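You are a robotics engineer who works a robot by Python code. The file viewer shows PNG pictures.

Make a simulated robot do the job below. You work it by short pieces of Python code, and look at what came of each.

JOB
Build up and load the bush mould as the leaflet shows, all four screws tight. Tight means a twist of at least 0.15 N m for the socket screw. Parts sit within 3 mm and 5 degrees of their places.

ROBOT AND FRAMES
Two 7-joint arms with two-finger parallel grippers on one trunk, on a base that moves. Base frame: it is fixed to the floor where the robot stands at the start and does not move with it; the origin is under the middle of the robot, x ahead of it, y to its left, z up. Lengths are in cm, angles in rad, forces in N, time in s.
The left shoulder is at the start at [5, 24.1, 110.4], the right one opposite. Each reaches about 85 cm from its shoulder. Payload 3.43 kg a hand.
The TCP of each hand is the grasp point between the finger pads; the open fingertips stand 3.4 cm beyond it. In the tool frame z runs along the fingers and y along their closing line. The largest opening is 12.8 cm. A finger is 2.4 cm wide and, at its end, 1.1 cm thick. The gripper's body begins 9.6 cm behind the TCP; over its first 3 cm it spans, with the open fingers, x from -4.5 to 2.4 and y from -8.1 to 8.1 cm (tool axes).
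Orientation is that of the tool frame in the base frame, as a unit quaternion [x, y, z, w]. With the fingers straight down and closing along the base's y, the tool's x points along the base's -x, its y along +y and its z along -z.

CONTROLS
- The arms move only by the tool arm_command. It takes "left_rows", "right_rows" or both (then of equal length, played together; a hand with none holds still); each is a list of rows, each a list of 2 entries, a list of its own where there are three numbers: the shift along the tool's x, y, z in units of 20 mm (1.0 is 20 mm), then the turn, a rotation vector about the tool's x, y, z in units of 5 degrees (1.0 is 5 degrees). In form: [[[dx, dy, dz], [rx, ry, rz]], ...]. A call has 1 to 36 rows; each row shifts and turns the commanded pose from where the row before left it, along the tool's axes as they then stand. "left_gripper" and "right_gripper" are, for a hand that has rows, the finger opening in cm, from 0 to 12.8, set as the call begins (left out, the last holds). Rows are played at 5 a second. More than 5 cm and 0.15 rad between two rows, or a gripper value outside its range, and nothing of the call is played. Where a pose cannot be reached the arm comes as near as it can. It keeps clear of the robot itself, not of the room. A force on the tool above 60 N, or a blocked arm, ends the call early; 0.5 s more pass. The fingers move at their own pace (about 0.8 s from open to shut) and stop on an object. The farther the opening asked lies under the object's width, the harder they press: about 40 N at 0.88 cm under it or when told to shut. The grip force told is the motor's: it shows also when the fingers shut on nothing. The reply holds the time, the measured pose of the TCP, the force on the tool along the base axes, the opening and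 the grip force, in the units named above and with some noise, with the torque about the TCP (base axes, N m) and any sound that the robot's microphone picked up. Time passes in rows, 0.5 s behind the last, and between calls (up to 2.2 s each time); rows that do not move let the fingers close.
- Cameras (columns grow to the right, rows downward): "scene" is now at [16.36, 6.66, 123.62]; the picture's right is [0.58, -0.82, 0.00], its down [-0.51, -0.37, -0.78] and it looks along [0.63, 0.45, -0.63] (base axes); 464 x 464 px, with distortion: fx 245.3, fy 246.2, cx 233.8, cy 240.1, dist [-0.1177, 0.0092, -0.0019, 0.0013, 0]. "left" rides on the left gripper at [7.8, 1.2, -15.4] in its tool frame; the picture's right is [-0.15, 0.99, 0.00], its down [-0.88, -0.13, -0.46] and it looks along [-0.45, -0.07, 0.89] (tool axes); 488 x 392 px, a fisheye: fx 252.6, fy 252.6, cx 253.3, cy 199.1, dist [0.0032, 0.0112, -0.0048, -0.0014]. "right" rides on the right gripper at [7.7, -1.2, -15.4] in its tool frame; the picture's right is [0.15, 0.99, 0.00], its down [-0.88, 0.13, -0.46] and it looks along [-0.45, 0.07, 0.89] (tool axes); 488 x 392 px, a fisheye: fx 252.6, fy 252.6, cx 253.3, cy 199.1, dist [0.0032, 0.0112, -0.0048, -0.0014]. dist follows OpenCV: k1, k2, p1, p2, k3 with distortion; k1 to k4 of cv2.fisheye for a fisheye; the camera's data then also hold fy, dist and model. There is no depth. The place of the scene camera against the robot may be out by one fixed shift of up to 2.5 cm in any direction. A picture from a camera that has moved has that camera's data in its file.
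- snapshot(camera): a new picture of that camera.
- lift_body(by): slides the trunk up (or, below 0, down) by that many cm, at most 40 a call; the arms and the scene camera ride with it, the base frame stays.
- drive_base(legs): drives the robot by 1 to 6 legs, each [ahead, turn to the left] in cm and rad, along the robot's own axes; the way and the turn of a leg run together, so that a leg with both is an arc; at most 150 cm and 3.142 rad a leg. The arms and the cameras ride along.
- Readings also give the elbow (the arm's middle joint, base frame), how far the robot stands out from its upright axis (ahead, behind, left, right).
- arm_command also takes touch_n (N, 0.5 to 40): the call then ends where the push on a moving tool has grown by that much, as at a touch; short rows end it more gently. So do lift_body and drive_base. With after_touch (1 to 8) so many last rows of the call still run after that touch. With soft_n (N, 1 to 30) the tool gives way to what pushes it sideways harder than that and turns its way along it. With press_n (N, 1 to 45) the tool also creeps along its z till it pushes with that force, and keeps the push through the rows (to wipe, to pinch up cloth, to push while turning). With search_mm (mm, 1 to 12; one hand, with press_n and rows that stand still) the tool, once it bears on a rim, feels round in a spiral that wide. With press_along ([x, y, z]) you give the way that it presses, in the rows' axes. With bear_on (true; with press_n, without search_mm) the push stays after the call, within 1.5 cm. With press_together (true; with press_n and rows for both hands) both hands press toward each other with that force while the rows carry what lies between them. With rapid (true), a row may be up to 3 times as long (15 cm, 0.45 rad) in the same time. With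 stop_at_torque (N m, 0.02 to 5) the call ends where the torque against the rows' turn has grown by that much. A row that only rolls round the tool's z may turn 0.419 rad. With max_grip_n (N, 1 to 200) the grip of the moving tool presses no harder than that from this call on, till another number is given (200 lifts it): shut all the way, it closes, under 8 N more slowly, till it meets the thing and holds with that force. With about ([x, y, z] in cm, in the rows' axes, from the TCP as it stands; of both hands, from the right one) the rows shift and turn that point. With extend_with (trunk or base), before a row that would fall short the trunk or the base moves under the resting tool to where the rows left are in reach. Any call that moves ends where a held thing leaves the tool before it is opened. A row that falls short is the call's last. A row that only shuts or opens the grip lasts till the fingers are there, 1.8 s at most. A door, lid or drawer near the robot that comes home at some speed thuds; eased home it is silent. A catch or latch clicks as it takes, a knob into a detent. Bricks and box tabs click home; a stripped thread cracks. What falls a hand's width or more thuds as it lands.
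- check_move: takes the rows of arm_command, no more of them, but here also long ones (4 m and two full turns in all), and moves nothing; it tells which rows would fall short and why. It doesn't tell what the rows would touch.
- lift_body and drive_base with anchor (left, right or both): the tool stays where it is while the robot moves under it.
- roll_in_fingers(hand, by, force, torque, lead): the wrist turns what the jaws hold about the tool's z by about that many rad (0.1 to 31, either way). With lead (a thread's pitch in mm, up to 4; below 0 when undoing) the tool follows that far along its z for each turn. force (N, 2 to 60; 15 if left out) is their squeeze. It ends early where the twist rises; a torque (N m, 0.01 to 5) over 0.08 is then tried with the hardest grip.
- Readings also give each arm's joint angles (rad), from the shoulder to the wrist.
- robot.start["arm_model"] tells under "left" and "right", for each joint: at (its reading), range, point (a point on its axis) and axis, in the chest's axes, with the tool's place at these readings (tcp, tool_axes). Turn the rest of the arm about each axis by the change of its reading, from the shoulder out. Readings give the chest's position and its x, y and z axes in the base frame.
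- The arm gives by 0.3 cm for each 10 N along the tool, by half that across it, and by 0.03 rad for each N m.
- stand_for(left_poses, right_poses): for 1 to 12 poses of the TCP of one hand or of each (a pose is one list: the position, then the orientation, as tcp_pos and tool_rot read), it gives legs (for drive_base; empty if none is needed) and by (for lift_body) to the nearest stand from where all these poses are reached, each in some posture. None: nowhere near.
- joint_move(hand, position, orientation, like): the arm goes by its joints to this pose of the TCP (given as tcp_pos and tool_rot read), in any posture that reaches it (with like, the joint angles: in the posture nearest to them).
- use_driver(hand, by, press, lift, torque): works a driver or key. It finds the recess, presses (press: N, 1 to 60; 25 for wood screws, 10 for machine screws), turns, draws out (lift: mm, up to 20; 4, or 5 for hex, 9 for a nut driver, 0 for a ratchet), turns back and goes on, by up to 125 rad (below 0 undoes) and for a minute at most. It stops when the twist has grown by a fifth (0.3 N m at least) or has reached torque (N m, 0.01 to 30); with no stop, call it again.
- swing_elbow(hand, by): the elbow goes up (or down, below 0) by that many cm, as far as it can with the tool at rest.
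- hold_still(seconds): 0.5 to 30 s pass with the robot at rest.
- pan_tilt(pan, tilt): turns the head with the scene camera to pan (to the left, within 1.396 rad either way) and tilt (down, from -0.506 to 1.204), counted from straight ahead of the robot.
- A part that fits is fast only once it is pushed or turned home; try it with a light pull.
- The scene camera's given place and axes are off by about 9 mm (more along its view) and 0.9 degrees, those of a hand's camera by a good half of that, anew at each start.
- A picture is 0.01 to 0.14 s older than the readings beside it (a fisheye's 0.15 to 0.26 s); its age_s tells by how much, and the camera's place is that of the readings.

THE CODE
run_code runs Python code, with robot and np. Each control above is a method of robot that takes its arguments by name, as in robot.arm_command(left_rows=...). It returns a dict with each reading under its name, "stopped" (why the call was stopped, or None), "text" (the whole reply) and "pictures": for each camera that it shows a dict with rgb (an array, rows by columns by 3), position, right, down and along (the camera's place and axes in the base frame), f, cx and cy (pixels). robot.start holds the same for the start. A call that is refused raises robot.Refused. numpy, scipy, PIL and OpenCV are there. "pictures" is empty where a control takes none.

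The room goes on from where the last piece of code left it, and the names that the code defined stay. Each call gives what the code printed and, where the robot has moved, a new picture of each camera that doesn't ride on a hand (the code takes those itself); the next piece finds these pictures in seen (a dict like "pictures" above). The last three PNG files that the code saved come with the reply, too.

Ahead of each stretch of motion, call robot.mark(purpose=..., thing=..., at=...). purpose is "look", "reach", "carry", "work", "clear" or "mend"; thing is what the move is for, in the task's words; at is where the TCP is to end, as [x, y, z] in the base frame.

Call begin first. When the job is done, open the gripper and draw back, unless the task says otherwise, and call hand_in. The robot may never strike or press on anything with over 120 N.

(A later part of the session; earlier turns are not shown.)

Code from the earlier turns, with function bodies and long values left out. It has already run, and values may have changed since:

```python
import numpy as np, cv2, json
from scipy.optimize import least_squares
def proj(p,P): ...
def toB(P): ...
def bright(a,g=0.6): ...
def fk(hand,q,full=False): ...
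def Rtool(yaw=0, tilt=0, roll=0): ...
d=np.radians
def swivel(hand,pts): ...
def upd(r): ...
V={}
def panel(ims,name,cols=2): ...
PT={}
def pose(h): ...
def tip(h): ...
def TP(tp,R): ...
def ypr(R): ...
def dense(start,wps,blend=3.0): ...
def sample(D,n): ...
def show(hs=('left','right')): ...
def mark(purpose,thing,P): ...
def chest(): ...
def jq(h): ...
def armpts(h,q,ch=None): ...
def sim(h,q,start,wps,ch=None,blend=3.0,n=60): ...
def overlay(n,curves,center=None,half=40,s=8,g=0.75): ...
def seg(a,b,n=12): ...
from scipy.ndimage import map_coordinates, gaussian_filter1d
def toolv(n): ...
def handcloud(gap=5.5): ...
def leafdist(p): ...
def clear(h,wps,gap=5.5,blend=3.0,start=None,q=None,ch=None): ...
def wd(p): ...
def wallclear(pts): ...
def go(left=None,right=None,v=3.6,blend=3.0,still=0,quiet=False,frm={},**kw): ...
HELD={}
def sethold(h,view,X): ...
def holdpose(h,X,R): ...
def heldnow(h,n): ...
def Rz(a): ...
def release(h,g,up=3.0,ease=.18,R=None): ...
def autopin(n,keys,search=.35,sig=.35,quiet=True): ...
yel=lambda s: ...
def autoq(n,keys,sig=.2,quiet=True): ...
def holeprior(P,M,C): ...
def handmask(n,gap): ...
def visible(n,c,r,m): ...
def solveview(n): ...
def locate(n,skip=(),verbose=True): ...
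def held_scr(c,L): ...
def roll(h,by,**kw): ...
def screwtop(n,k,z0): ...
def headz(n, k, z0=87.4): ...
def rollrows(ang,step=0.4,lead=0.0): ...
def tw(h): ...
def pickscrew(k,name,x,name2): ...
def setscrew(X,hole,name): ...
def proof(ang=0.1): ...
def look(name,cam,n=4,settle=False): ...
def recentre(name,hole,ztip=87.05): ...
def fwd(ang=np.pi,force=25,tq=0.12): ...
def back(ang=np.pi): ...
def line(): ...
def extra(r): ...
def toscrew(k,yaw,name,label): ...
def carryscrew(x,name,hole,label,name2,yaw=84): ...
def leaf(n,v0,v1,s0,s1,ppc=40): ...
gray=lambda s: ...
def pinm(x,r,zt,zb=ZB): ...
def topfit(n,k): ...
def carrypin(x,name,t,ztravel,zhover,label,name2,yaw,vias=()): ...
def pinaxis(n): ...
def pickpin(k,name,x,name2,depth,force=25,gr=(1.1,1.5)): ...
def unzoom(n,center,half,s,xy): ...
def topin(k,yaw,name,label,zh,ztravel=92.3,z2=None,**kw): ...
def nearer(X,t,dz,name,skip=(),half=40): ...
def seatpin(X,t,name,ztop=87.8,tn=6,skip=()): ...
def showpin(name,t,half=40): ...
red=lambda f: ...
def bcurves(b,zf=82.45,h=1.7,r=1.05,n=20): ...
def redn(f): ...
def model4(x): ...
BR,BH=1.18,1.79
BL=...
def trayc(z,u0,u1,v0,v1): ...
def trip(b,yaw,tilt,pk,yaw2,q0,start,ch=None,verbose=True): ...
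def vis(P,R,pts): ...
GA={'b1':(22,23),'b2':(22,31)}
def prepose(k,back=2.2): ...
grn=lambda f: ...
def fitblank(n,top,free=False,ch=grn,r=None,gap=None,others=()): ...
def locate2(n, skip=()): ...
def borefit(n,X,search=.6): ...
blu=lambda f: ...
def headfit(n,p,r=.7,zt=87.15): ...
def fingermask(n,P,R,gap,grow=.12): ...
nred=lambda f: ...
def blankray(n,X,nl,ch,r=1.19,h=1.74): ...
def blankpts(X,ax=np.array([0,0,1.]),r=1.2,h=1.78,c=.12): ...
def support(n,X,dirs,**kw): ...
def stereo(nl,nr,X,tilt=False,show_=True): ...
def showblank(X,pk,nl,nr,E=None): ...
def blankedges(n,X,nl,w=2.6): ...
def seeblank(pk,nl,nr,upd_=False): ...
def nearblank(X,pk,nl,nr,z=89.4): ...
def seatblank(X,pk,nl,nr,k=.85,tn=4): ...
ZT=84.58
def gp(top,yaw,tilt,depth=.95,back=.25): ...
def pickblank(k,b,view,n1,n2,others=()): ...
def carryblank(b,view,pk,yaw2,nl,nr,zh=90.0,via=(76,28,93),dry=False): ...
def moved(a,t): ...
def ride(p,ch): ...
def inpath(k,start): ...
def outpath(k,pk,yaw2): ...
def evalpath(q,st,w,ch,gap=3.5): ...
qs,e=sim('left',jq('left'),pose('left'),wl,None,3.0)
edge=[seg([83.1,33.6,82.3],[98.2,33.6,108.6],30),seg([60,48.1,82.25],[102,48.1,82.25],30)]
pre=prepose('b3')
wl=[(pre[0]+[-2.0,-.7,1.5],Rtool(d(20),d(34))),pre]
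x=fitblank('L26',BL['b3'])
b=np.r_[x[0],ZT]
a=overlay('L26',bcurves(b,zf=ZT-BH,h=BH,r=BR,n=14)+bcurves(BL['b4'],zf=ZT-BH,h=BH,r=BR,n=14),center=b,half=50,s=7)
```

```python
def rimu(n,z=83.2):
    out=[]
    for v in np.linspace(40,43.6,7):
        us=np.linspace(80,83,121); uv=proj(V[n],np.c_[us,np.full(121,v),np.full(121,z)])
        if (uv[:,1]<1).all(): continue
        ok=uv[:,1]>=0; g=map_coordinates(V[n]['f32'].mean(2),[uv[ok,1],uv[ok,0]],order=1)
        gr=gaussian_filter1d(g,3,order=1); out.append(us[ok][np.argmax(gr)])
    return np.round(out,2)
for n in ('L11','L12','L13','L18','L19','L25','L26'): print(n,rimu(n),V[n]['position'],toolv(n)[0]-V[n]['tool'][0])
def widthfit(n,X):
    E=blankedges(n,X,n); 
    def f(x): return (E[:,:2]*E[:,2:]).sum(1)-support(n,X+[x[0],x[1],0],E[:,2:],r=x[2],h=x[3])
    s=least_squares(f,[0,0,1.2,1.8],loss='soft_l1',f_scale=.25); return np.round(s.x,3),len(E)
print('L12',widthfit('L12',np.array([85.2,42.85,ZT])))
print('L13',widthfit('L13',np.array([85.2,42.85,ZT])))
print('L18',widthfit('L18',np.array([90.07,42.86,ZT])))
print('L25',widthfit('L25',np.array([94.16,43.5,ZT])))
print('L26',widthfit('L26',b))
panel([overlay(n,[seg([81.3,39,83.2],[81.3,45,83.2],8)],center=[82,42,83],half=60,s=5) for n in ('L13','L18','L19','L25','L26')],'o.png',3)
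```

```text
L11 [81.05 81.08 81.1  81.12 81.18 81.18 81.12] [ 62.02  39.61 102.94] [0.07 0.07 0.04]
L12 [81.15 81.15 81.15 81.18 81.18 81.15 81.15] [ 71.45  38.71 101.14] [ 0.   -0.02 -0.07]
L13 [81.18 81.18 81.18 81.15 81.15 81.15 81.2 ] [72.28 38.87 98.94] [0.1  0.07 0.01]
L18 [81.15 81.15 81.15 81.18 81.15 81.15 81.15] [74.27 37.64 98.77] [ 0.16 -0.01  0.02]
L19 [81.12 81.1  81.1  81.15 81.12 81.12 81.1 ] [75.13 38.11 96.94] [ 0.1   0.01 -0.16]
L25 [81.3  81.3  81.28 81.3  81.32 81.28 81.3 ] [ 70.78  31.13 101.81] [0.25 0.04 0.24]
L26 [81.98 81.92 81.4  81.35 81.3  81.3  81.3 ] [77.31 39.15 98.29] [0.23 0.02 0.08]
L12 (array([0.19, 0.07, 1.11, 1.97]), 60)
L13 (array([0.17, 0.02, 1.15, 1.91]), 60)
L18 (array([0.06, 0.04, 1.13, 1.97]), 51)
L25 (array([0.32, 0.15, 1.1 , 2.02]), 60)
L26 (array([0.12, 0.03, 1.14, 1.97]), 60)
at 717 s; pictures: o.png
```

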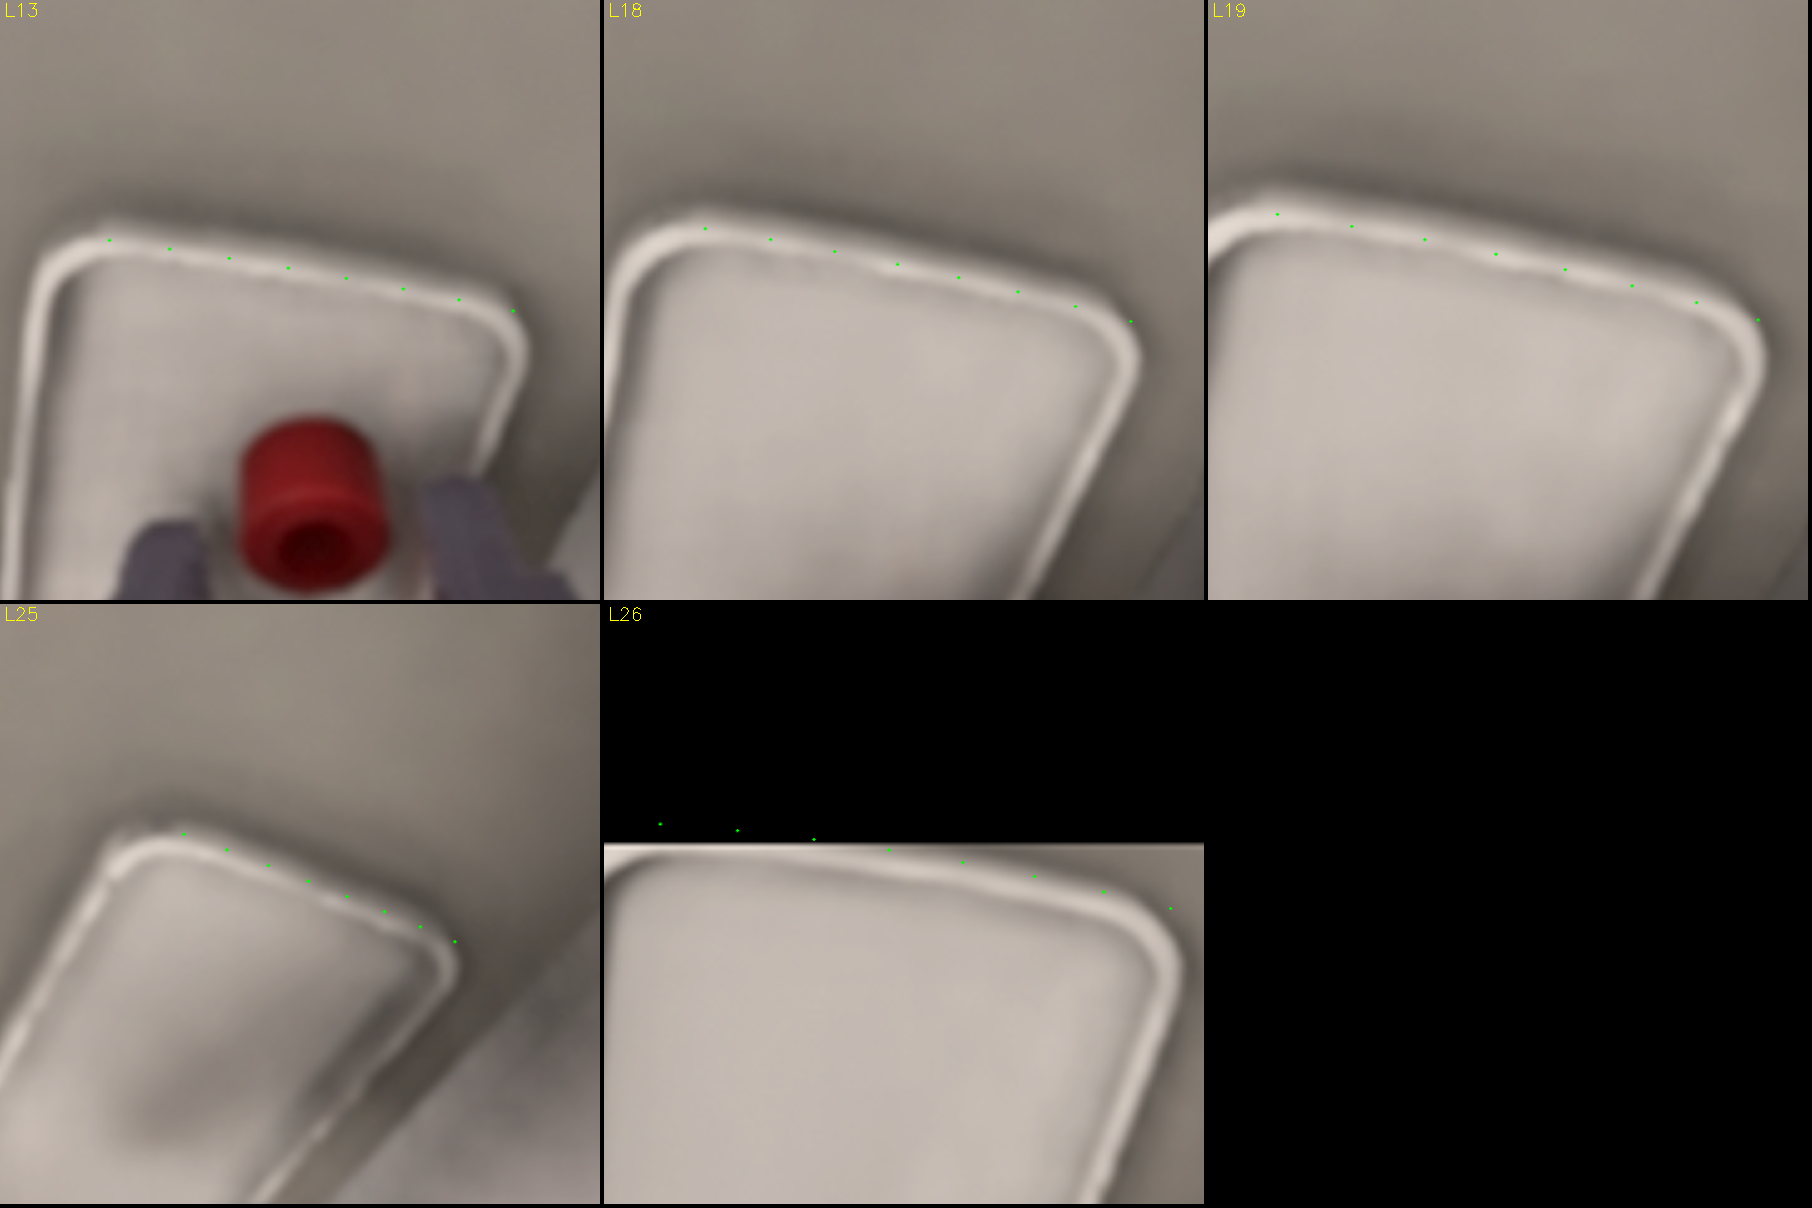

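```python
b=np.array([94.05,43.33,84.78]); x=fitblank('L26',b); b[:2]=x[0]; print(b,gp(b,*GA['b3'])[0]-toolv('L26')[0])
b=pickblank('b3',b,'L26','L27','L28',others=[BL['b4']+[.3,0,.2]])
print(widthfit('L27',heldnow('left','L27')))
```

```text
[94.06 43.34 84.78] [ 0.82  0.26 -1.95]
(array([93.75, 43.42]), 19.3, array([72., 15.])) left over [-0.2  -0.05  0.1 ]
left tip [94.71 43.86 83.93] ypr [17.95 34.05  0.1 ] F [-0.15  0.17  0.3 ] M [-0.03 -0.01  0.01] gap 2.33 grip 10.8 elbow [ 50.64  36.9  101.32] q [ 0.84  0.23 -0.3   1.02  0.23 -1.23  0.28]
t 720.9 chest [ 27.65   1.85 120.24] stopped None
[0.68 0.   2.14]
(array([0.22, 0.07, 1.1 , 2.  ]), 55)
at 721 s; pictures: scene, o.png
```

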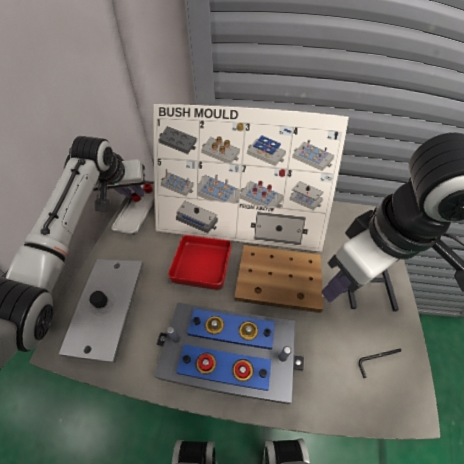

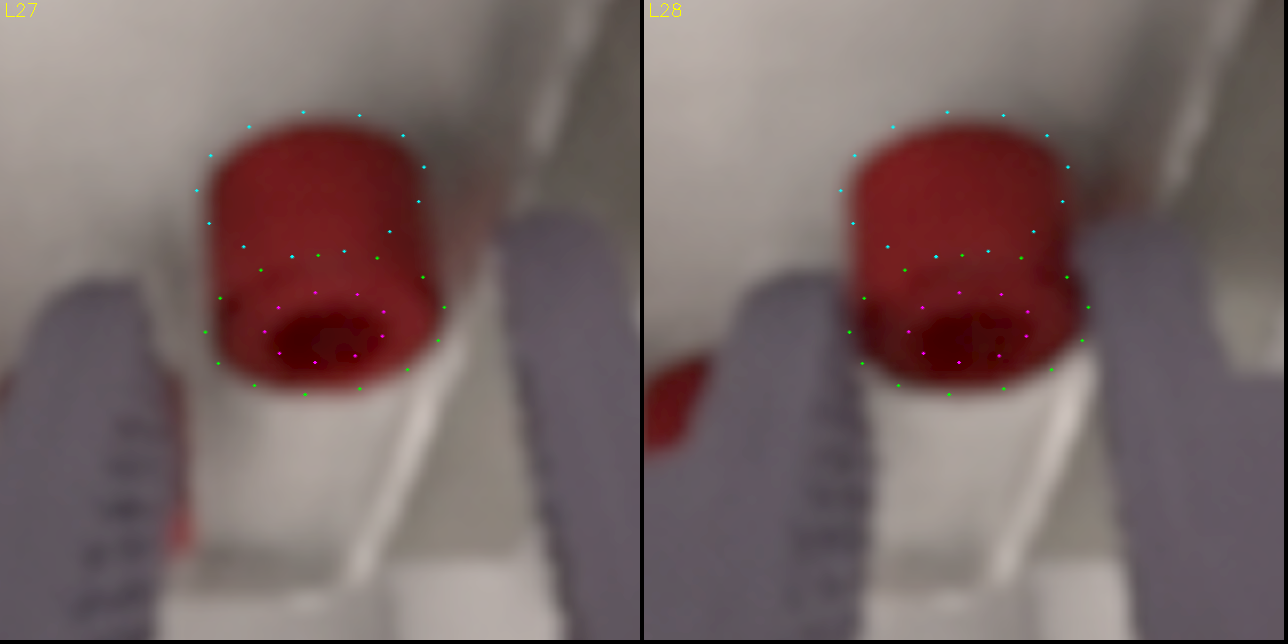

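```python
def carry2(b,view,pk,yaw2,vias,zh=90.0):
    Rg=toolv(view)[1]; y0=ypr(Rg)[0]; c=PT['C'+pk]; Ry=lambda y:Rz(d(y-y0))@Rg
    wl=[holdpose('left',b+[-.8,-.25,2.8],Rg)]+[holdpose('left',p,Ry(y)) for p,y in vias]+[holdpose('left',[c[0],c[1],93.4],Ry(yaw2)),holdpose('left',[c[0],c[1],zh],Ry(yaw2))]
    print(evalpath(jq('left'),toolv(view),wl,chest())[1]); clear('left',wl,2.4,blend=3)
    D=dense(toolv(view),wl,3.0); hcx=handcloud(2.4); print('min to guide pin',min(np.linalg.norm(P+hcx@R.T-PT['G1'],axis=1).min() for P,R in sample(D,80)))
    return wl
wl=carry2(b,'L28','FL',-65,[((84,39.4,90.5),24),((76,28,93),6)])
mark('carry','red blank',wl[-1][0]-[0,0,2.6])
go(left=wl,v=3.3,blend=3,frm={'left':'L28'})
X=seeblank('FL','L29','R100')
```

```text
post 10.9 table 12.6 knob 16.2 q6min -1.85 q4 1.01..2.37 sw 0.50 e 0.0
left leaflet 2.2 wall 1.8 arm axis to wall 10.9 ikerr 0.00 q [ 0.28  0.4  -0.48  2.34  0.9  -1.74 -0.32] elbow [35.82 39.2  92.9 ] low elbow 93.1
min to guide pin 5.915265645038837
left tip [60.86 11.13 89.36] ypr [-64.88  34.1    0.01] F [ 0.5   0.44 -0.5 ] M [ 0.    0.01 -0.01] gap 2.33 grip 10.5 elbow [36.63 42.22 94.78] q [ 0.34  0.51 -0.57  2.35  0.95 -1.64 -0.24]
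t 725.5 chest [ 27.66   1.85 120.21] stopped None
L29 {'NL': (49, 0.01), 'NR': (48, 0.012), 'FL': (58, 0.013)} {'qNL': [-0.06, -0.27], 'qNR': [0.18, -0.04], 'qFL': [-0.08, 0.35]} extra [ 0.03 -0.01  0.07] tip [60.77 10.96 89.35] [-64.89  34.26  -0.12]
R100 {'NL': (36, 0.006), 'NR': (44, 0.009), 'FL': (49, 0.012), 'FR': (72, 0.007)} {'qNL': [-0.02, 0.06], 'qNR': [-0.15, 0.19], 'qFL': [0.09, -0.02], 'qFR': [-0.03, -0.03]} extra [0.01 0.07 0.04] tip [67.83 -7.83 91.16] [39.88  7.8  -0.38]
blank top [60.35 11.8  89.89] grow px [0.62 0.79] tilt deg [0. 0.] n [40, 33] rms px 0.57
model [60.23 12.11 90.01] stereo [60.35 11.8  89.89] corr [0.03 0.58]
at 726 s; pictures: scene, o.png
```

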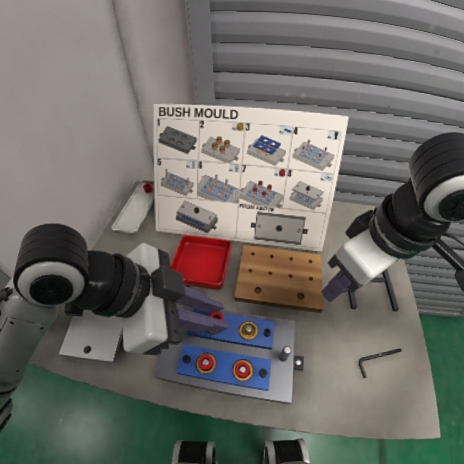

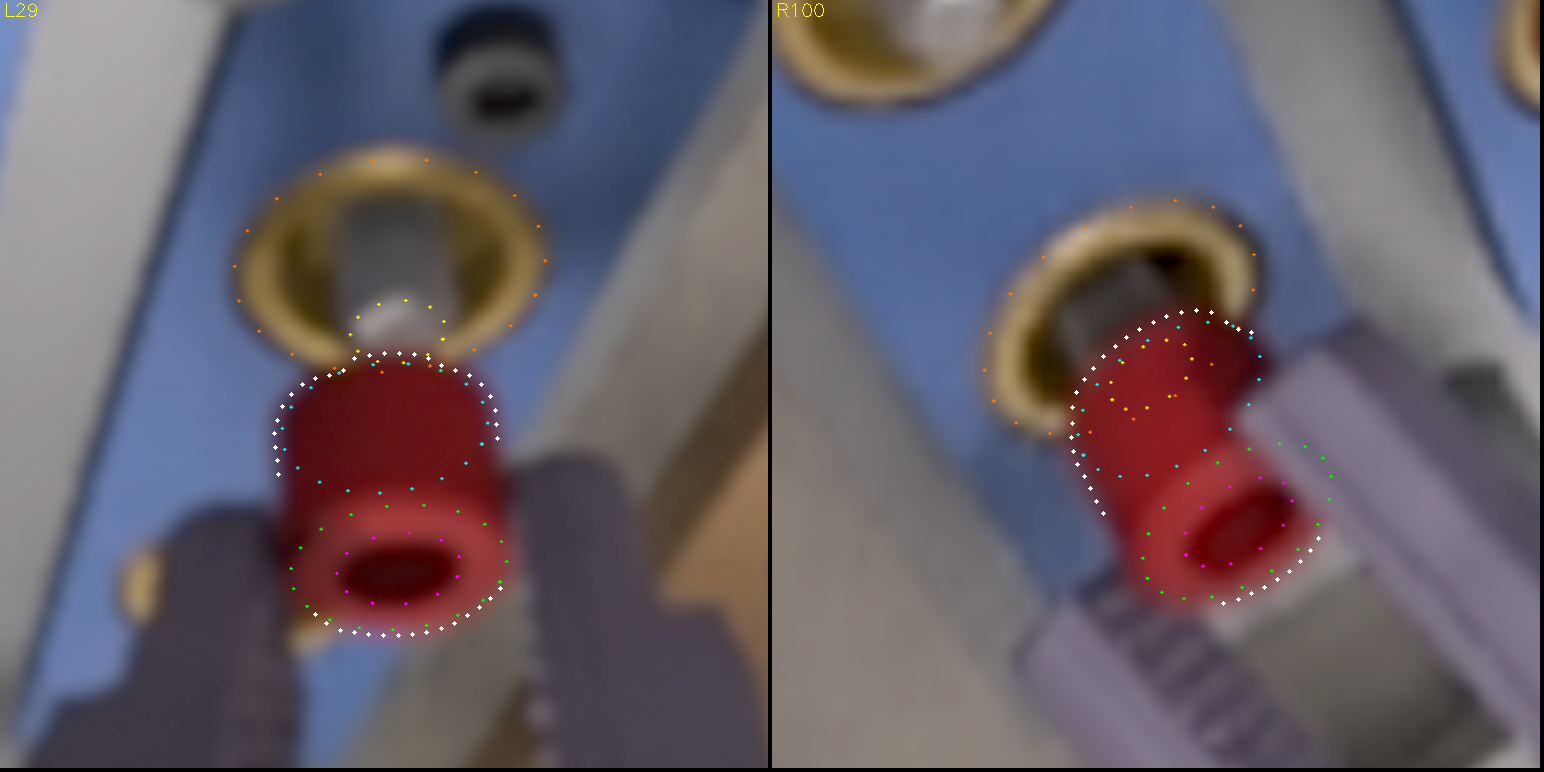

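```python
sethold('left','L29',X); print(HELD['left'])
X=nearblank(X,'FL','L30','R101',z=89.5)
if np.linalg.norm((PT['CFL']-X)[:2])<.16:
    sethold('left','L30',X); X=seatblank(X,'FL','L31','R102')
```

```text
[ 0.47 -0.02  2.42]
L30 {'NL': (48, 0.009), 'NR': (48, 0.01), 'FL': (50, 0.016)} {'qNL': [-0.04, -0.38], 'qNR': [0.13, 0.05], 'qFL': [-0.06, 0.32]} extra [0.07 0.02 0.03] tip [60.77 11.61 88.93] [-64.81  34.22  -0.03]
R101 {'NL': (36, 0.006), 'NR': (44, 0.01), 'FL': (50, 0.011), 'FR': (72, 0.008)} {'qNL': [-0.01, 0.03], 'qNR': [-0.14, 0.17], 'qFL': [0.07, 0.02], 'qFR': [-0.02, -0.06]} extra [-0.    0.07  0.03] tip [67.83 -7.85 91.18] [39.87  7.8  -0.38]
blank top [60.31 12.49 89.47] grow px [0.91 0.8 ] tilt deg [0.01 0.01] n [40, 32] rms px 0.75
model [60.35 12.45 89.47] stereo [60.31 12.49 89.47] corr [ 0.07 -0.11]
left tip [60.73 11.74 86.85] ypr [-64.91  34.14  -0.1 ] F [0.   1.08 0.1 ] M [-0.    0.02 -0.01] gap 2.33 grip 10.6 elbow [34.68 43.11 94.45] q [ 0.27  0.54 -0.57  2.32  0.92 -1.56 -0.3 ]
t 730.3 chest [ 27.65   1.85 120.2 ] stopped stopped in row 12 (left hand): the force on the tool changed by as much as was asked; the commanded pose now lies on the row's line, as far along as the tool got
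   >> stopped in row 12 (left hand): the force on the tool changed by as much as was asked; the commanded pose now lies on the row's line, as far along as the tool got
L31 {'NL': (48, 0.006), 'NR': (51, 0.008), 'FL': (24, 0.013)} {'qNL': [-0.08, -0.09], 'qNR': [0.07, -0.02], 'qFL': [0.03, 0.4]} extra [-0.03  0.02 -0.03] tip [60.82 11.62 86.93] [-64.82  34.27  -0.08]
R102 {'NL': (34, 0.008), 'NR': (44, 0.011), 'FL': (28, 0.005), 'FR': (72, 0.009)} {'qNL': [-0.02, 0.03], 'qNR': [-0.1, 0.16], 'qFL': [0.13, -0.09], 'qFR': [-0.0, -0.01]} extra [0.01 0.07 0.04] tip [67.83 -7.84 91.18] [39.87  7.8  -0.39]
moved [ 0.07 -0.03 -2.11] top [60.36 12.49 87.47]
left tip [60.73 11.73 86.85] ypr [-64.91  34.14  -0.1 ] F [-0.33  0.24 -0.6 ] M [-0.01  0.02 -0.01] gap 2.33 grip 11.0 elbow [34.68 43.11 94.45] q [ 0.27  0.54 -0.57  2.32  0.92 -1.56 -0.3 ]
t 730.9 chest [ 27.65   1.85 120.21] stopped None
at 731 s; pictures: scene, o.png
```

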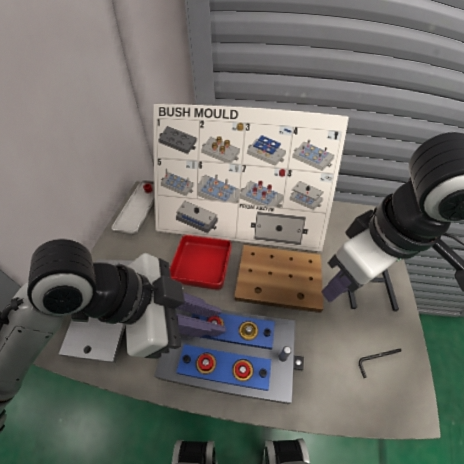

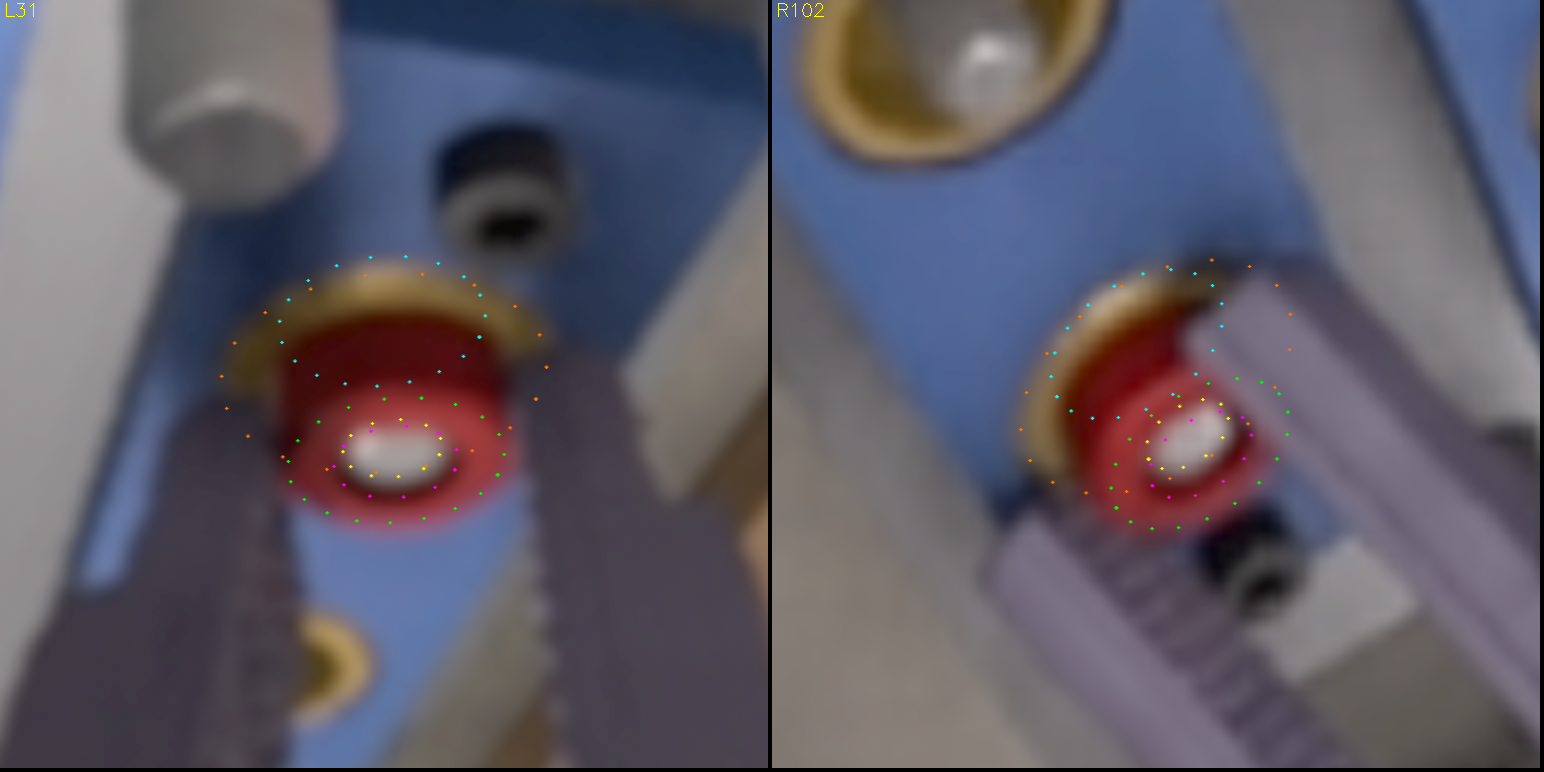

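```python
mark('clear','red blank',pose('left')[0]+[0,0,3])
release('left',3.5,up=2.6,ease=.15)
BL['b4']=np.array([98.2,41.4,ZT])
for y in (-4,-2,0,2,4):
    P,R=gp(BL['b4'],y,39); p=P+handcloud(3.5)@R.T; print(y,round(leafdist(p).min(),2),round(wd(p).min(),2))
t0=tip('left'); R0_=pose('left')[1]
wl=[TP([t0[0],t0[1],92.6],R0_),TP([77,29,92.6],Rtool(d(12),d(39))),TP([84.5,39.6,89.8],Rtool(d(26),d(39)))]
print(evalpath(jq('left'),pose('left'),wl,chest())[1]); clear('left',wl,3.5,blend=3)
wl=wl[:2]
mark('reach','red blank',gp(BL['b4'],*GA['b4'])[0])
go(left=wl,v=3.5,blend=2.5)
print('sw',swivel('left',fk('left',jq('left'),True)[2]))
wl=[TP([84.5,39.6,89.8],Rtool(d(26),d(39)))]
print(evalpath(jq('left'),pose('left'),wl,chest())[1])
```

```text
-4 1.86 1.38
-2 1.71 1.81
0 1.46 2.25
2 1.13 2.44
4 0.82 2.64
post 12.3 table 13.3 knob 16.9 q6min -1.78 q4 1.74..2.38 sw 0.51 e 0.0
left leaflet 3.2 wall 7.4 arm axis to wall 12.5 ikerr 0.00 q [ 0.57  0.35 -0.38  1.74  0.13 -1.59  0.64] elbow [43.76 39.43 96.55] low elbow 94.5
left tip [76.98 29.02 92.6 ] ypr [12.37 38.9   0.05] F [-0.45 -0.04  0.  ] M [0.02 0.01 0.01] gap 3.53 grip 0.1 elbow [41.14 38.68 94.74] q [ 0.46  0.35 -0.48  2.15  0.18 -1.79  0.62]
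t 735.3 chest [ 27.66   1.85 120.2 ] stopped None
sw 0.5061990596077127
post 12.3 table 13.3 knob 16.9 q6min -1.80 q4 1.74..2.14 sw 0.51 e 0.0
at 735 s; pictures: scene
```

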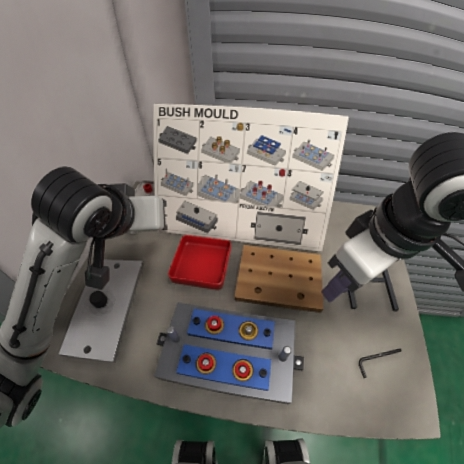

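```python
GA['b4']=(-1,39); pre=prepose('b4')
for v1,y1,v2,y2 in (((84.5,39.8,89.8),22,(92,41.6,87.8),6),((84.5,40.5,89.8),16,(92,41.6,87.8),5),((85,40.5,89.8),20,(93,42,87.5),7),((85,41,89.8),22,(94,42.3,87.5),8)):
    wl=[TP(v1,Rtool(d(y1),d(39))),TP(v2,Rtool(d(y2),d(39))),pre,gp(BL['b4'],*GA['b4'])]
    print(v1,y1,v2,y2,evalpath(jq('left'),pose('left'),wl,chest())[1]); clear('left',wl,3.5,blend=3)
qs,e=sim('left',jq('left'),pose('left'),wl,None,3.0)
for q in qs[::5]:
    pts=armpts('left',q)[2]; print(pts[3],pts[5],'%.1f'%wallclear(pts),'elbow-post %.1f'%wd(pts[3]))
```

```text
(84.5, 39.8, 89.8) 22 (92, 41.6, 87.8) 6 post 8.3 table 13.3 knob 16.9 q6min -1.79 q4 0.78..2.14 sw 0.50 e 0.0
left leaflet 1.6 wall 2.0 arm axis to wall 8.3 ikerr 0.00 q [ 0.96  0.26 -0.41  0.78  0.56 -0.98 -0.13] elbow [ 52.39  38.06 104.29] low elbow 94.6
(84.5, 40.5, 89.8) 16 (92, 41.6, 87.8) 5 post 8.3 table 13.3 knob 17.0 q6min -1.79 q4 0.78..2.14 sw 0.49 e 0.0
left leaflet 1.6 wall 2.0 arm axis to wall 8.3 ikerr 0.00 q [ 0.95  0.26 -0.4   0.78  0.56 -0.98 -0.13] elbow [ 52.39  38.02 104.26] low elbow 94.6
(85, 40.5, 89.8) 20 (93, 42, 87.5) 7 post 8.3 table 13.3 knob 16.8 q6min -1.79 q4 0.78..2.14 sw 0.50 e 0.0
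left leaflet 1.6 wall 2.0 arm axis to wall 8.3 ikerr 0.00 q [ 0.96  0.26 -0.41  0.78  0.56 -0.98 -0.13] elbow [ 52.39  38.04 104.28] low elbow 94.6
(85, 41, 89.8) 22 (94, 42.3, 87.5) 8 post 8.3 table 13.3 knob 16.8 q6min -1.79 q4 0.78..2.14 sw 0.50 e 0.0
left leaflet 1.6 wall 2.0 arm axis to wall 8.3 ikerr 0.00 q [ 0.96  0.26 -0.41  0.78  0.56 -0.98 -0.13] elbow [ 52.39  38.04 104.28] low elbow 94.6
[41.2  38.55 94.63] [ 60.5   25.45 113.59] 15.3 elbow-post 15.4
[41.29 39.09 94.94] [ 61.98  27.03 113.11] 14.6 elbow-post 14.9
[41.51 39.58 95.3 ] [ 63.55  28.69 112.6 ] 13.8 elbow-post 14.4
[41.84 39.98 95.7 ] [ 65.14  30.35 112.09] 13.0 elbow-post 13.9
[42.3  40.31 96.14] [ 66.73  32.02 111.58] 12.1 elbow-post 13.4
[42.96 40.5  96.64] [ 68.42  33.57 111.06] 11.4 elbow-post 12.8
[43.84 40.64 97.3 ] [ 70.29  35.1  110.49] 10.7 elbow-post 12.1
[44.93 40.78 98.17] [ 72.33  36.74 109.86] 10.1 elbow-post 11.3
[46.31 40.69 99.21] [ 74.55  38.22 109.22] 9.7 elbow-post 10.7
[ 47.87  40.38 100.44] [ 76.82  39.6  108.52] 9.7 elbow-post 10.3
[ 49.58  39.84 101.87] [ 79.08  40.87 107.6 ] 9.1 elbow-post 10.3
[ 51.43  38.86 103.49] [ 81.23  41.7  106.31] 8.3 elbow-post 11.1
at 735 s; pictures: none, as the robot has not moved
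```

```python
wl=[TP((84.5,40.3,89.8),Rtool(d(18),d(39))),TP((92,41.6,87.8),Rtool(d(4),d(39))),pre]
clear('left',wl,3.5,blend=3)
go(left=wl,v=2.6,blend=3)
look('L32','left',6,settle=True)
x=fitblank('L32',BL['b4']); print(x); b=np.r_[x[0],ZT]; print(widthfit('L32',b))
a=overlay('L32',bcurves(b,zf=ZT-BH,h=BH,r=BR,n=14),center=b,half=50,s=7)
panel([a,overlay('L32',edge,center=V['L32']['position']+V['L32']['along']*20,half=190,s=2)],'o.png')
print(gp(b,*GA['b4'])[0]-toolv('L32')[0], toolv('L32')[0]-pre[0], pose('left')[0]-pre[0])
for n,X in (('L26',[94.06,43.34,84.78]),('L26',[94.28,43.38,84.58]),('L18',[90.07,42.86,ZT]),('L12',[85.2,42.85,ZT])): print(n,widthfit(n,np.array(X)))
```

```text
left leaflet 1.6 wall 2.0 arm axis to wall 8.4 ikerr 0.00 q [ 0.91  0.3  -0.4   0.94  0.55 -1.07 -0.08] elbow [ 51.09  39.15 103.25] low elbow 94.6
left tip [97.9  41.11 85.94] ypr [-1.63 39.06  0.08] F [0.47 0.35 0.9 ] M [-0.02 -0.01  0.01] gap 3.53 grip 0.1 elbow [ 51.25  39.02 103.37] q [ 0.9   0.3  -0.39  0.94  0.56 -1.07 -0.09]
t 738.2 chest [ 27.65   1.85 120.2 ] stopped None
(array([98.12, 41.4 ]), 6.0, array([51.,  9.]))
(array([ 0.26, -0.02,  1.16,  2.08]), 60)
[ 1.07  0.24 -1.91] [ 0.24 -0.27  0.2 ] [ 0.07 -0.27  0.12]
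L26 (array([0.1 , 0.01, 1.12, 1.94]), 60)
L26 (array([0.12, 0.03, 1.14, 1.97]), 60)
L18 (array([0.06, 0.04, 1.13, 1.97]), 51)
L12 (array([0.19, 0.07, 1.11, 1.97]), 60)
at 739 s; pictures: scene, o.png
```

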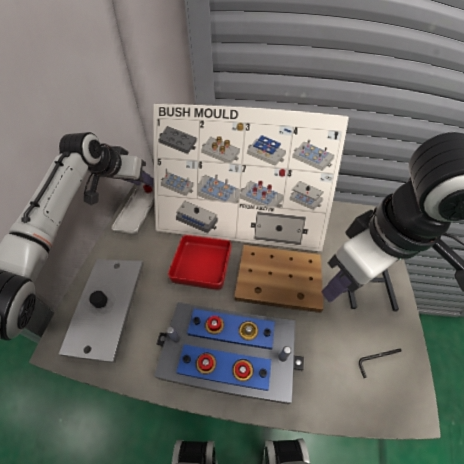

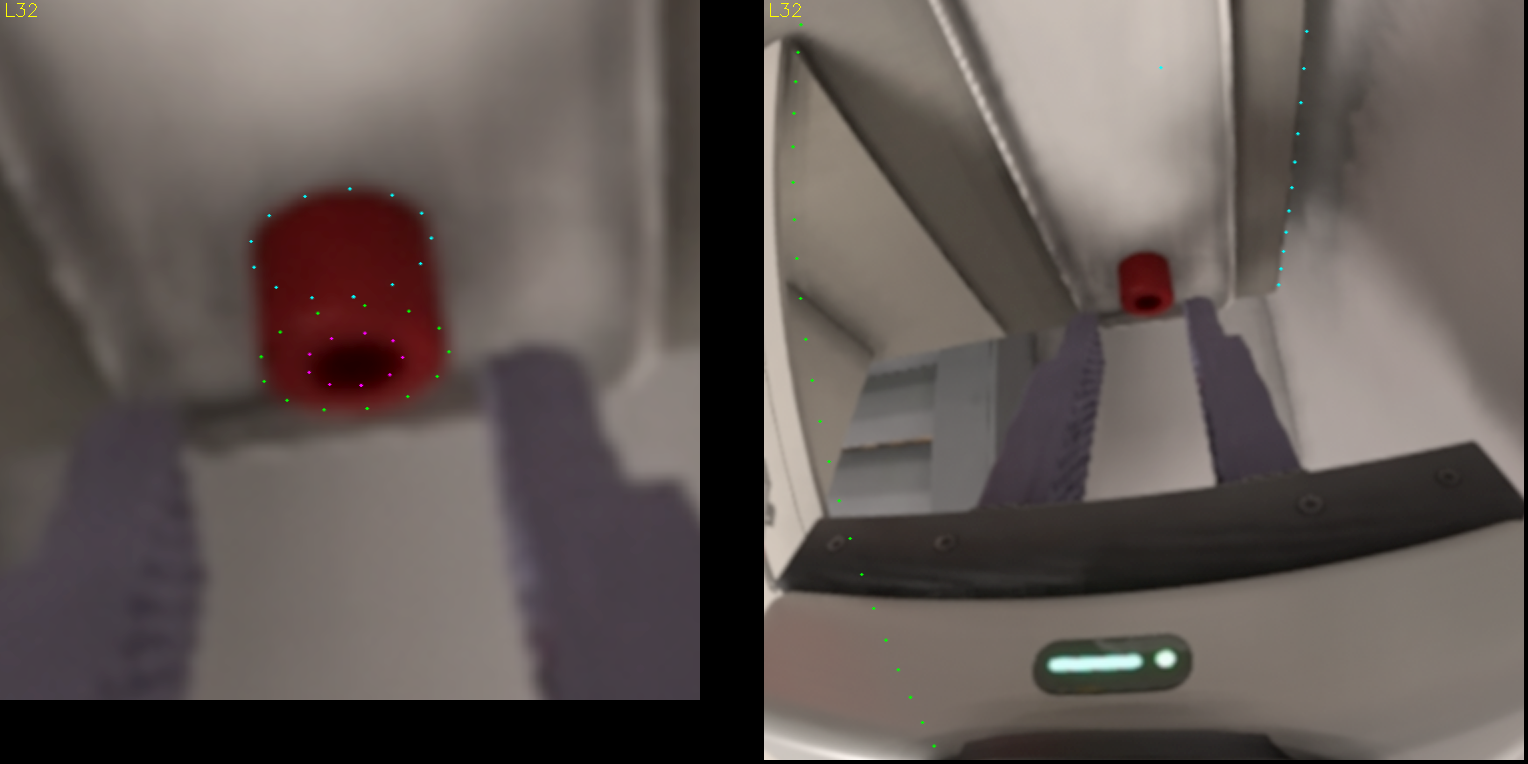

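```python
b=b+[.08,0,0]
b=pickblank('b4',b,'L32','L33','L34')
print(widthfit('L33',heldnow('left','L33')))
```

```text
(array([98.02, 41.48]), 7.0, array([46.,  8.])) left over [-0.22 -0.03 -0.  ]
left tip [99.1  41.53 84.09] ypr [-1.61 39.09  0.08] F [ 0.09 -0.58  0.4 ] M [-0.02 -0.   -0.02] gap 2.36 grip 10.4 elbow [ 52.38  38.19 103.93] q [ 0.94  0.27 -0.4   0.8   0.56 -0.99 -0.14]
t 742.7 chest [ 27.65   1.85 120.2 ] stopped None
[0.68 0.   2.27]
(array([ 0.23, -0.05,  1.14,  2.06]), 60)
at 743 s; pictures: scene, o.png
```

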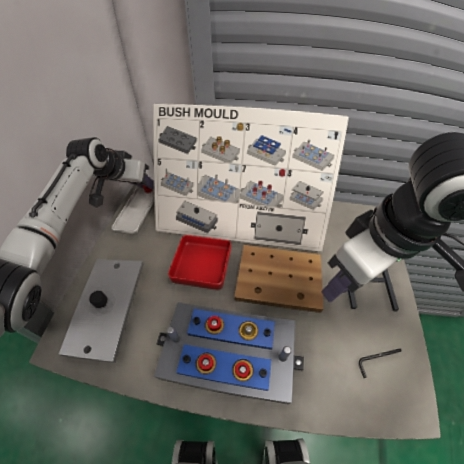

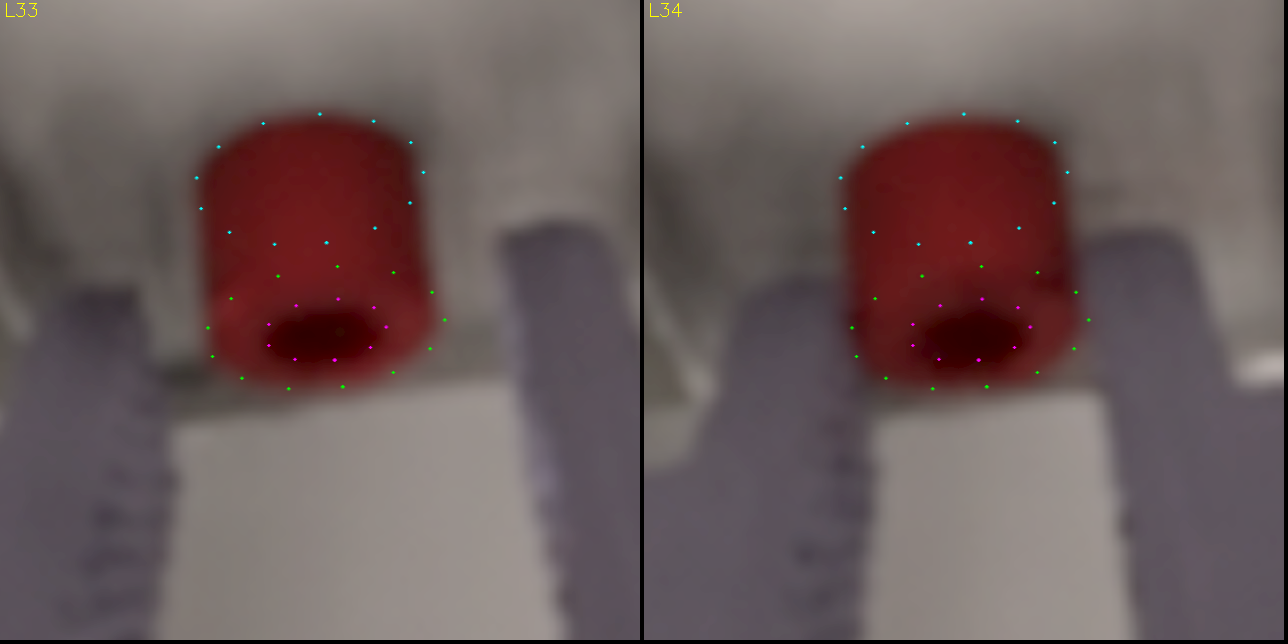

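```python
Rg=toolv('L34')[1]; y0=ypr(Rg)[0]; c=PT['CFR']; Ry=lambda y:Rz(d(y-y0))@Rg
wl=[holdpose('left',b+[-1.5,.05,2.8],Rg),holdpose('left',(91,41.6,88.8),Ry(4)),holdpose('left',(83,39.8,90.6),Ry(16)),holdpose('left',(75,27,93),Ry(4)),holdpose('left',[c[0],c[1],93.2],Ry(-65)),holdpose('left',[c[0],c[1],90.1],Ry(-65))]
print(evalpath(jq('left'),toolv('L34'),wl,chest())[1]); clear('left',wl,2.4,blend=3)
D=dense(toolv('L34'),wl,3.0); hcx=handcloud(2.4); print('min to guide pin',min(np.linalg.norm(P+hcx@R.T-PT['G1'],axis=1).min() for P,R in sample(D,80)))
mark('carry','red blank',wl[-1][0]-[0,0,2.6])
go(left=wl,v=3.3,blend=3,frm={'left':'L34'})
X=seeblank('FR','L35','R103')
```

```text
post 8.1 table 13.7 knob 17.4 q6min -1.74 q4 0.79..2.39 sw 0.59 e 0.0
left leaflet 1.7 wall 1.8 arm axis to wall 8.0 ikerr 0.00 q [ 0.37  0.42 -0.72  2.33  0.84 -1.54 -0.16] elbow [37.91 39.84 93.84] low elbow 94.0
min to guide pin 8.258039071284346
left tip [60.6   4.94 89.32] ypr [-65.1   39.02   0.07] F [-0.15  0.17 -0.7 ] M [-0.03 -0.01  0.02] gap 2.36 grip 10.4 elbow [37.79 40.15 93.49] q [ 0.36  0.43 -0.74  2.34  0.83 -1.53 -0.15]
t 747.5 chest [ 27.65   1.85 120.2 ] stopped None
L35 {'NL': (49, 0.01), 'NR': (47, 0.01), 'FL': (47, 0.01), 'FR': (60, 0.011)} {'qNL': [-0.12, -0.18], 'qNR': [0.14, -0.16], 'qFL': [-0.04, 0.46], 'qFR': [0.03, 0.01]} extra [ 0.03 -0.    0.09] tip [60.79  4.74 89.47] [-65.08  39.1    0.23]
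R103 {'NL': (33, 0.006), 'NR': (44, 0.007), 'FR': (49, 0.006)} {'qNL': [-0.04, 0.05], 'qNR': [-0.09, 0.11], 'qFR': [0.04, -0.02]} extra [0.01 0.07 0.03] tip [67.83 -7.84 91.18] [39.86  7.8  -0.39]
blank top [60.27  5.79 89.91] grow px [0.71 0.79] tilt deg [-0.    0.01] n [43, 31] rms px 0.47
model [60.26  5.86 89.91] stereo [60.27  5.79 89.91] corr [0.1  0.38]
at 748 s; pictures: scene, o.png
```

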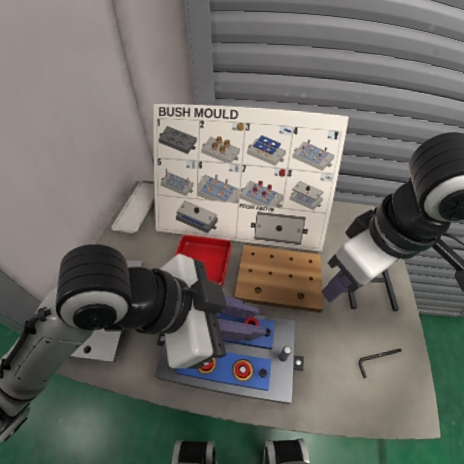

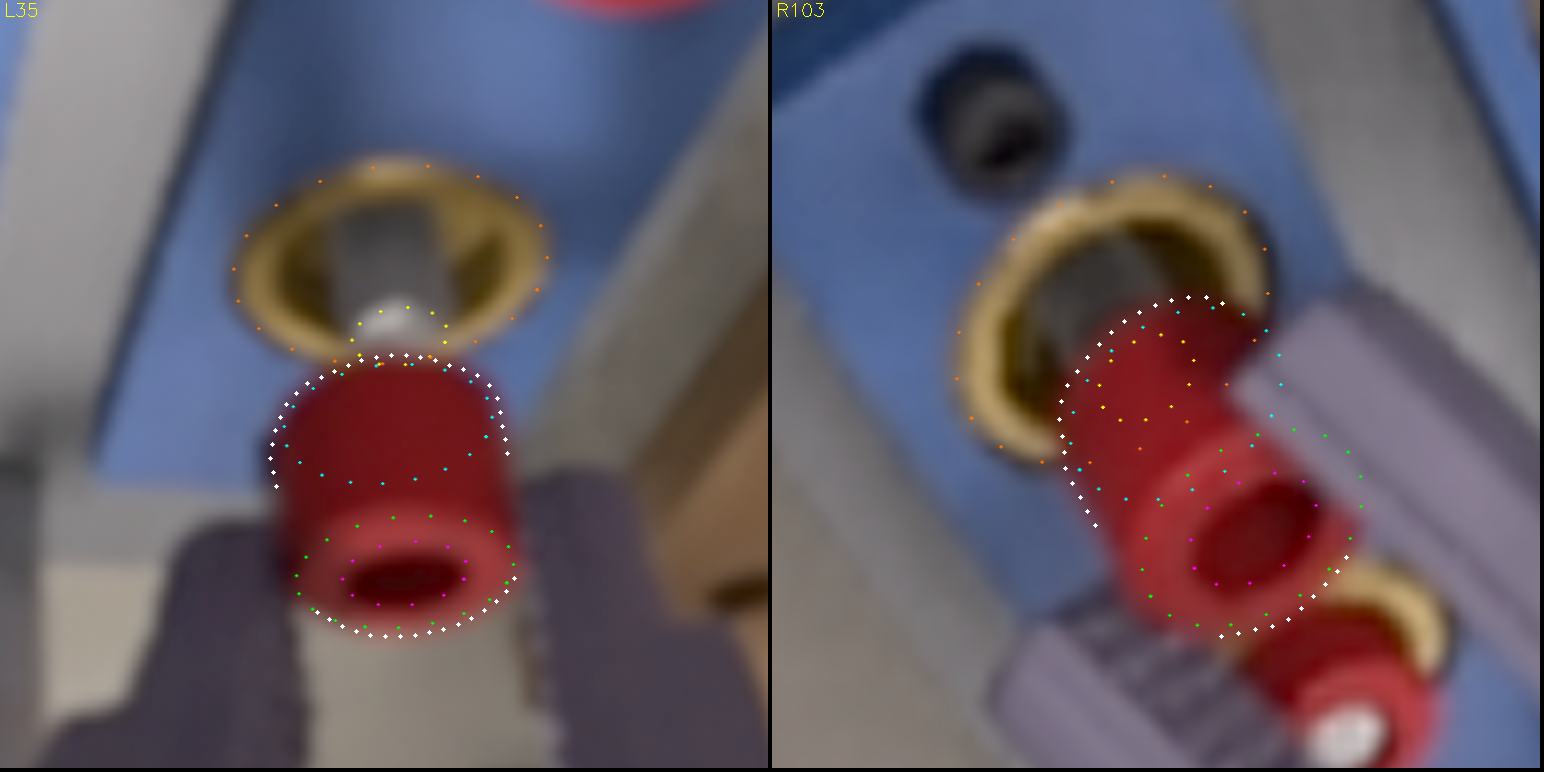

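```python
sethold('left','L35',X); print(HELD['left'])
X=nearblank(X,'FR','L36','R104',z=89.5)
if np.linalg.norm((PT['CFR']-X)[:2])<.16:
    sethold('left','L36',X); X=seatblank(X,'FR','L37','R105')
```

```text
[ 0.63 -0.02  2.32]
L36 {'NL': (49, 0.012), 'NR': (48, 0.01), 'FL': (47, 0.007), 'FR': (54, 0.013)} {'qNL': [-0.16, -0.15], 'qNR': [0.21, -0.21], 'qFL': [-0.13, 0.32], 'qFR': [0.12, 0.08]} extra [-0.05  0.    0.14] tip [60.88  5.15 89.21] [-65.13  39.16   0.28]
R104 {'NL': (33, 0.007), 'NR': (44, 0.009), 'FR': (50, 0.009)} {'qNL': [-0.02, 0.01], 'qNR': [-0.1, 0.1], 'qFR': [0.03, -0.01]} extra [-0.    0.08  0.03] tip [67.84 -7.84 91.18] [39.86  7.8  -0.39]
blank top [60.37  6.19 89.65] grow px [0.76 0.81] tilt deg [-0.    0.01] n [43, 32] rms px 0.56
model [60.37  6.21 89.65] stereo [60.37  6.19 89.65] corr [-0.   -0.02]
left tip [60.74  5.45 87.02] ypr [-65.06  38.98   0.17] F [-0.09  0.58  1.5 ] M [-0.02  0.01  0.03] gap 2.36 grip 9.8 elbow [36.42 40.75 94.04] q [ 0.31  0.46 -0.75  2.3   0.8  -1.45 -0.21]
t 752.4 chest [ 27.65   1.85 120.2 ] stopped stopped in row 13 (left hand): the force on the tool changed by as much as was asked; the commanded pose now lies on the row's line, as far along as the tool got
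   >> stopped in row 13 (left hand): the force on the tool changed by as much as was asked; the commanded pose now lies on the row's line, as far along as the tool got
L37 {'NL': (48, 0.01), 'NR': (50, 0.009), 'FL': (48, 0.005), 'FR': (29, 0.012)} {'qNL': [-0.15, -0.13], 'qNR': [0.13, -0.21], 'qFL': [-0.08, 0.35], 'qFR': [0.53, 0.05]} extra [ 0.01 -0.07  0.04] tip [60.82  5.19 86.98] [-65.03  39.13   0.34]
R105 {'NL': (35, 0.015), 'NR': (46, 0.007), 'FL': (28, 0.012), 'FR': (34, 0.008)} {'qNL': [-0.1, 0.06], 'qNR': [-0.06, 0.05], 'qFL': [0.22, -0.09], 'qFR': [0.09, -0.03]} extra [0.02 0.08 0.06] tip [67.83 -7.81 91.16] [39.87  7.81 -0.39]
moved [ 0.01  0.09 -2.14] top [60.31  6.23 87.42]
left tip [60.75  5.44 87.02] ypr [-65.06  38.98   0.17] F [ 0.01 -1.3   1.6 ] M [ 0.04 -0.02 -0.02] gap 2.36 grip 10.6 elbow [36.42 40.75 94.04] q [ 0.31  0.46 -0.75  2.3   0.8  -1.45 -0.21]
t 752.9 chest [ 27.65   1.85 120.2 ] stopped None
at 753 s; pictures: scene, o.png
```

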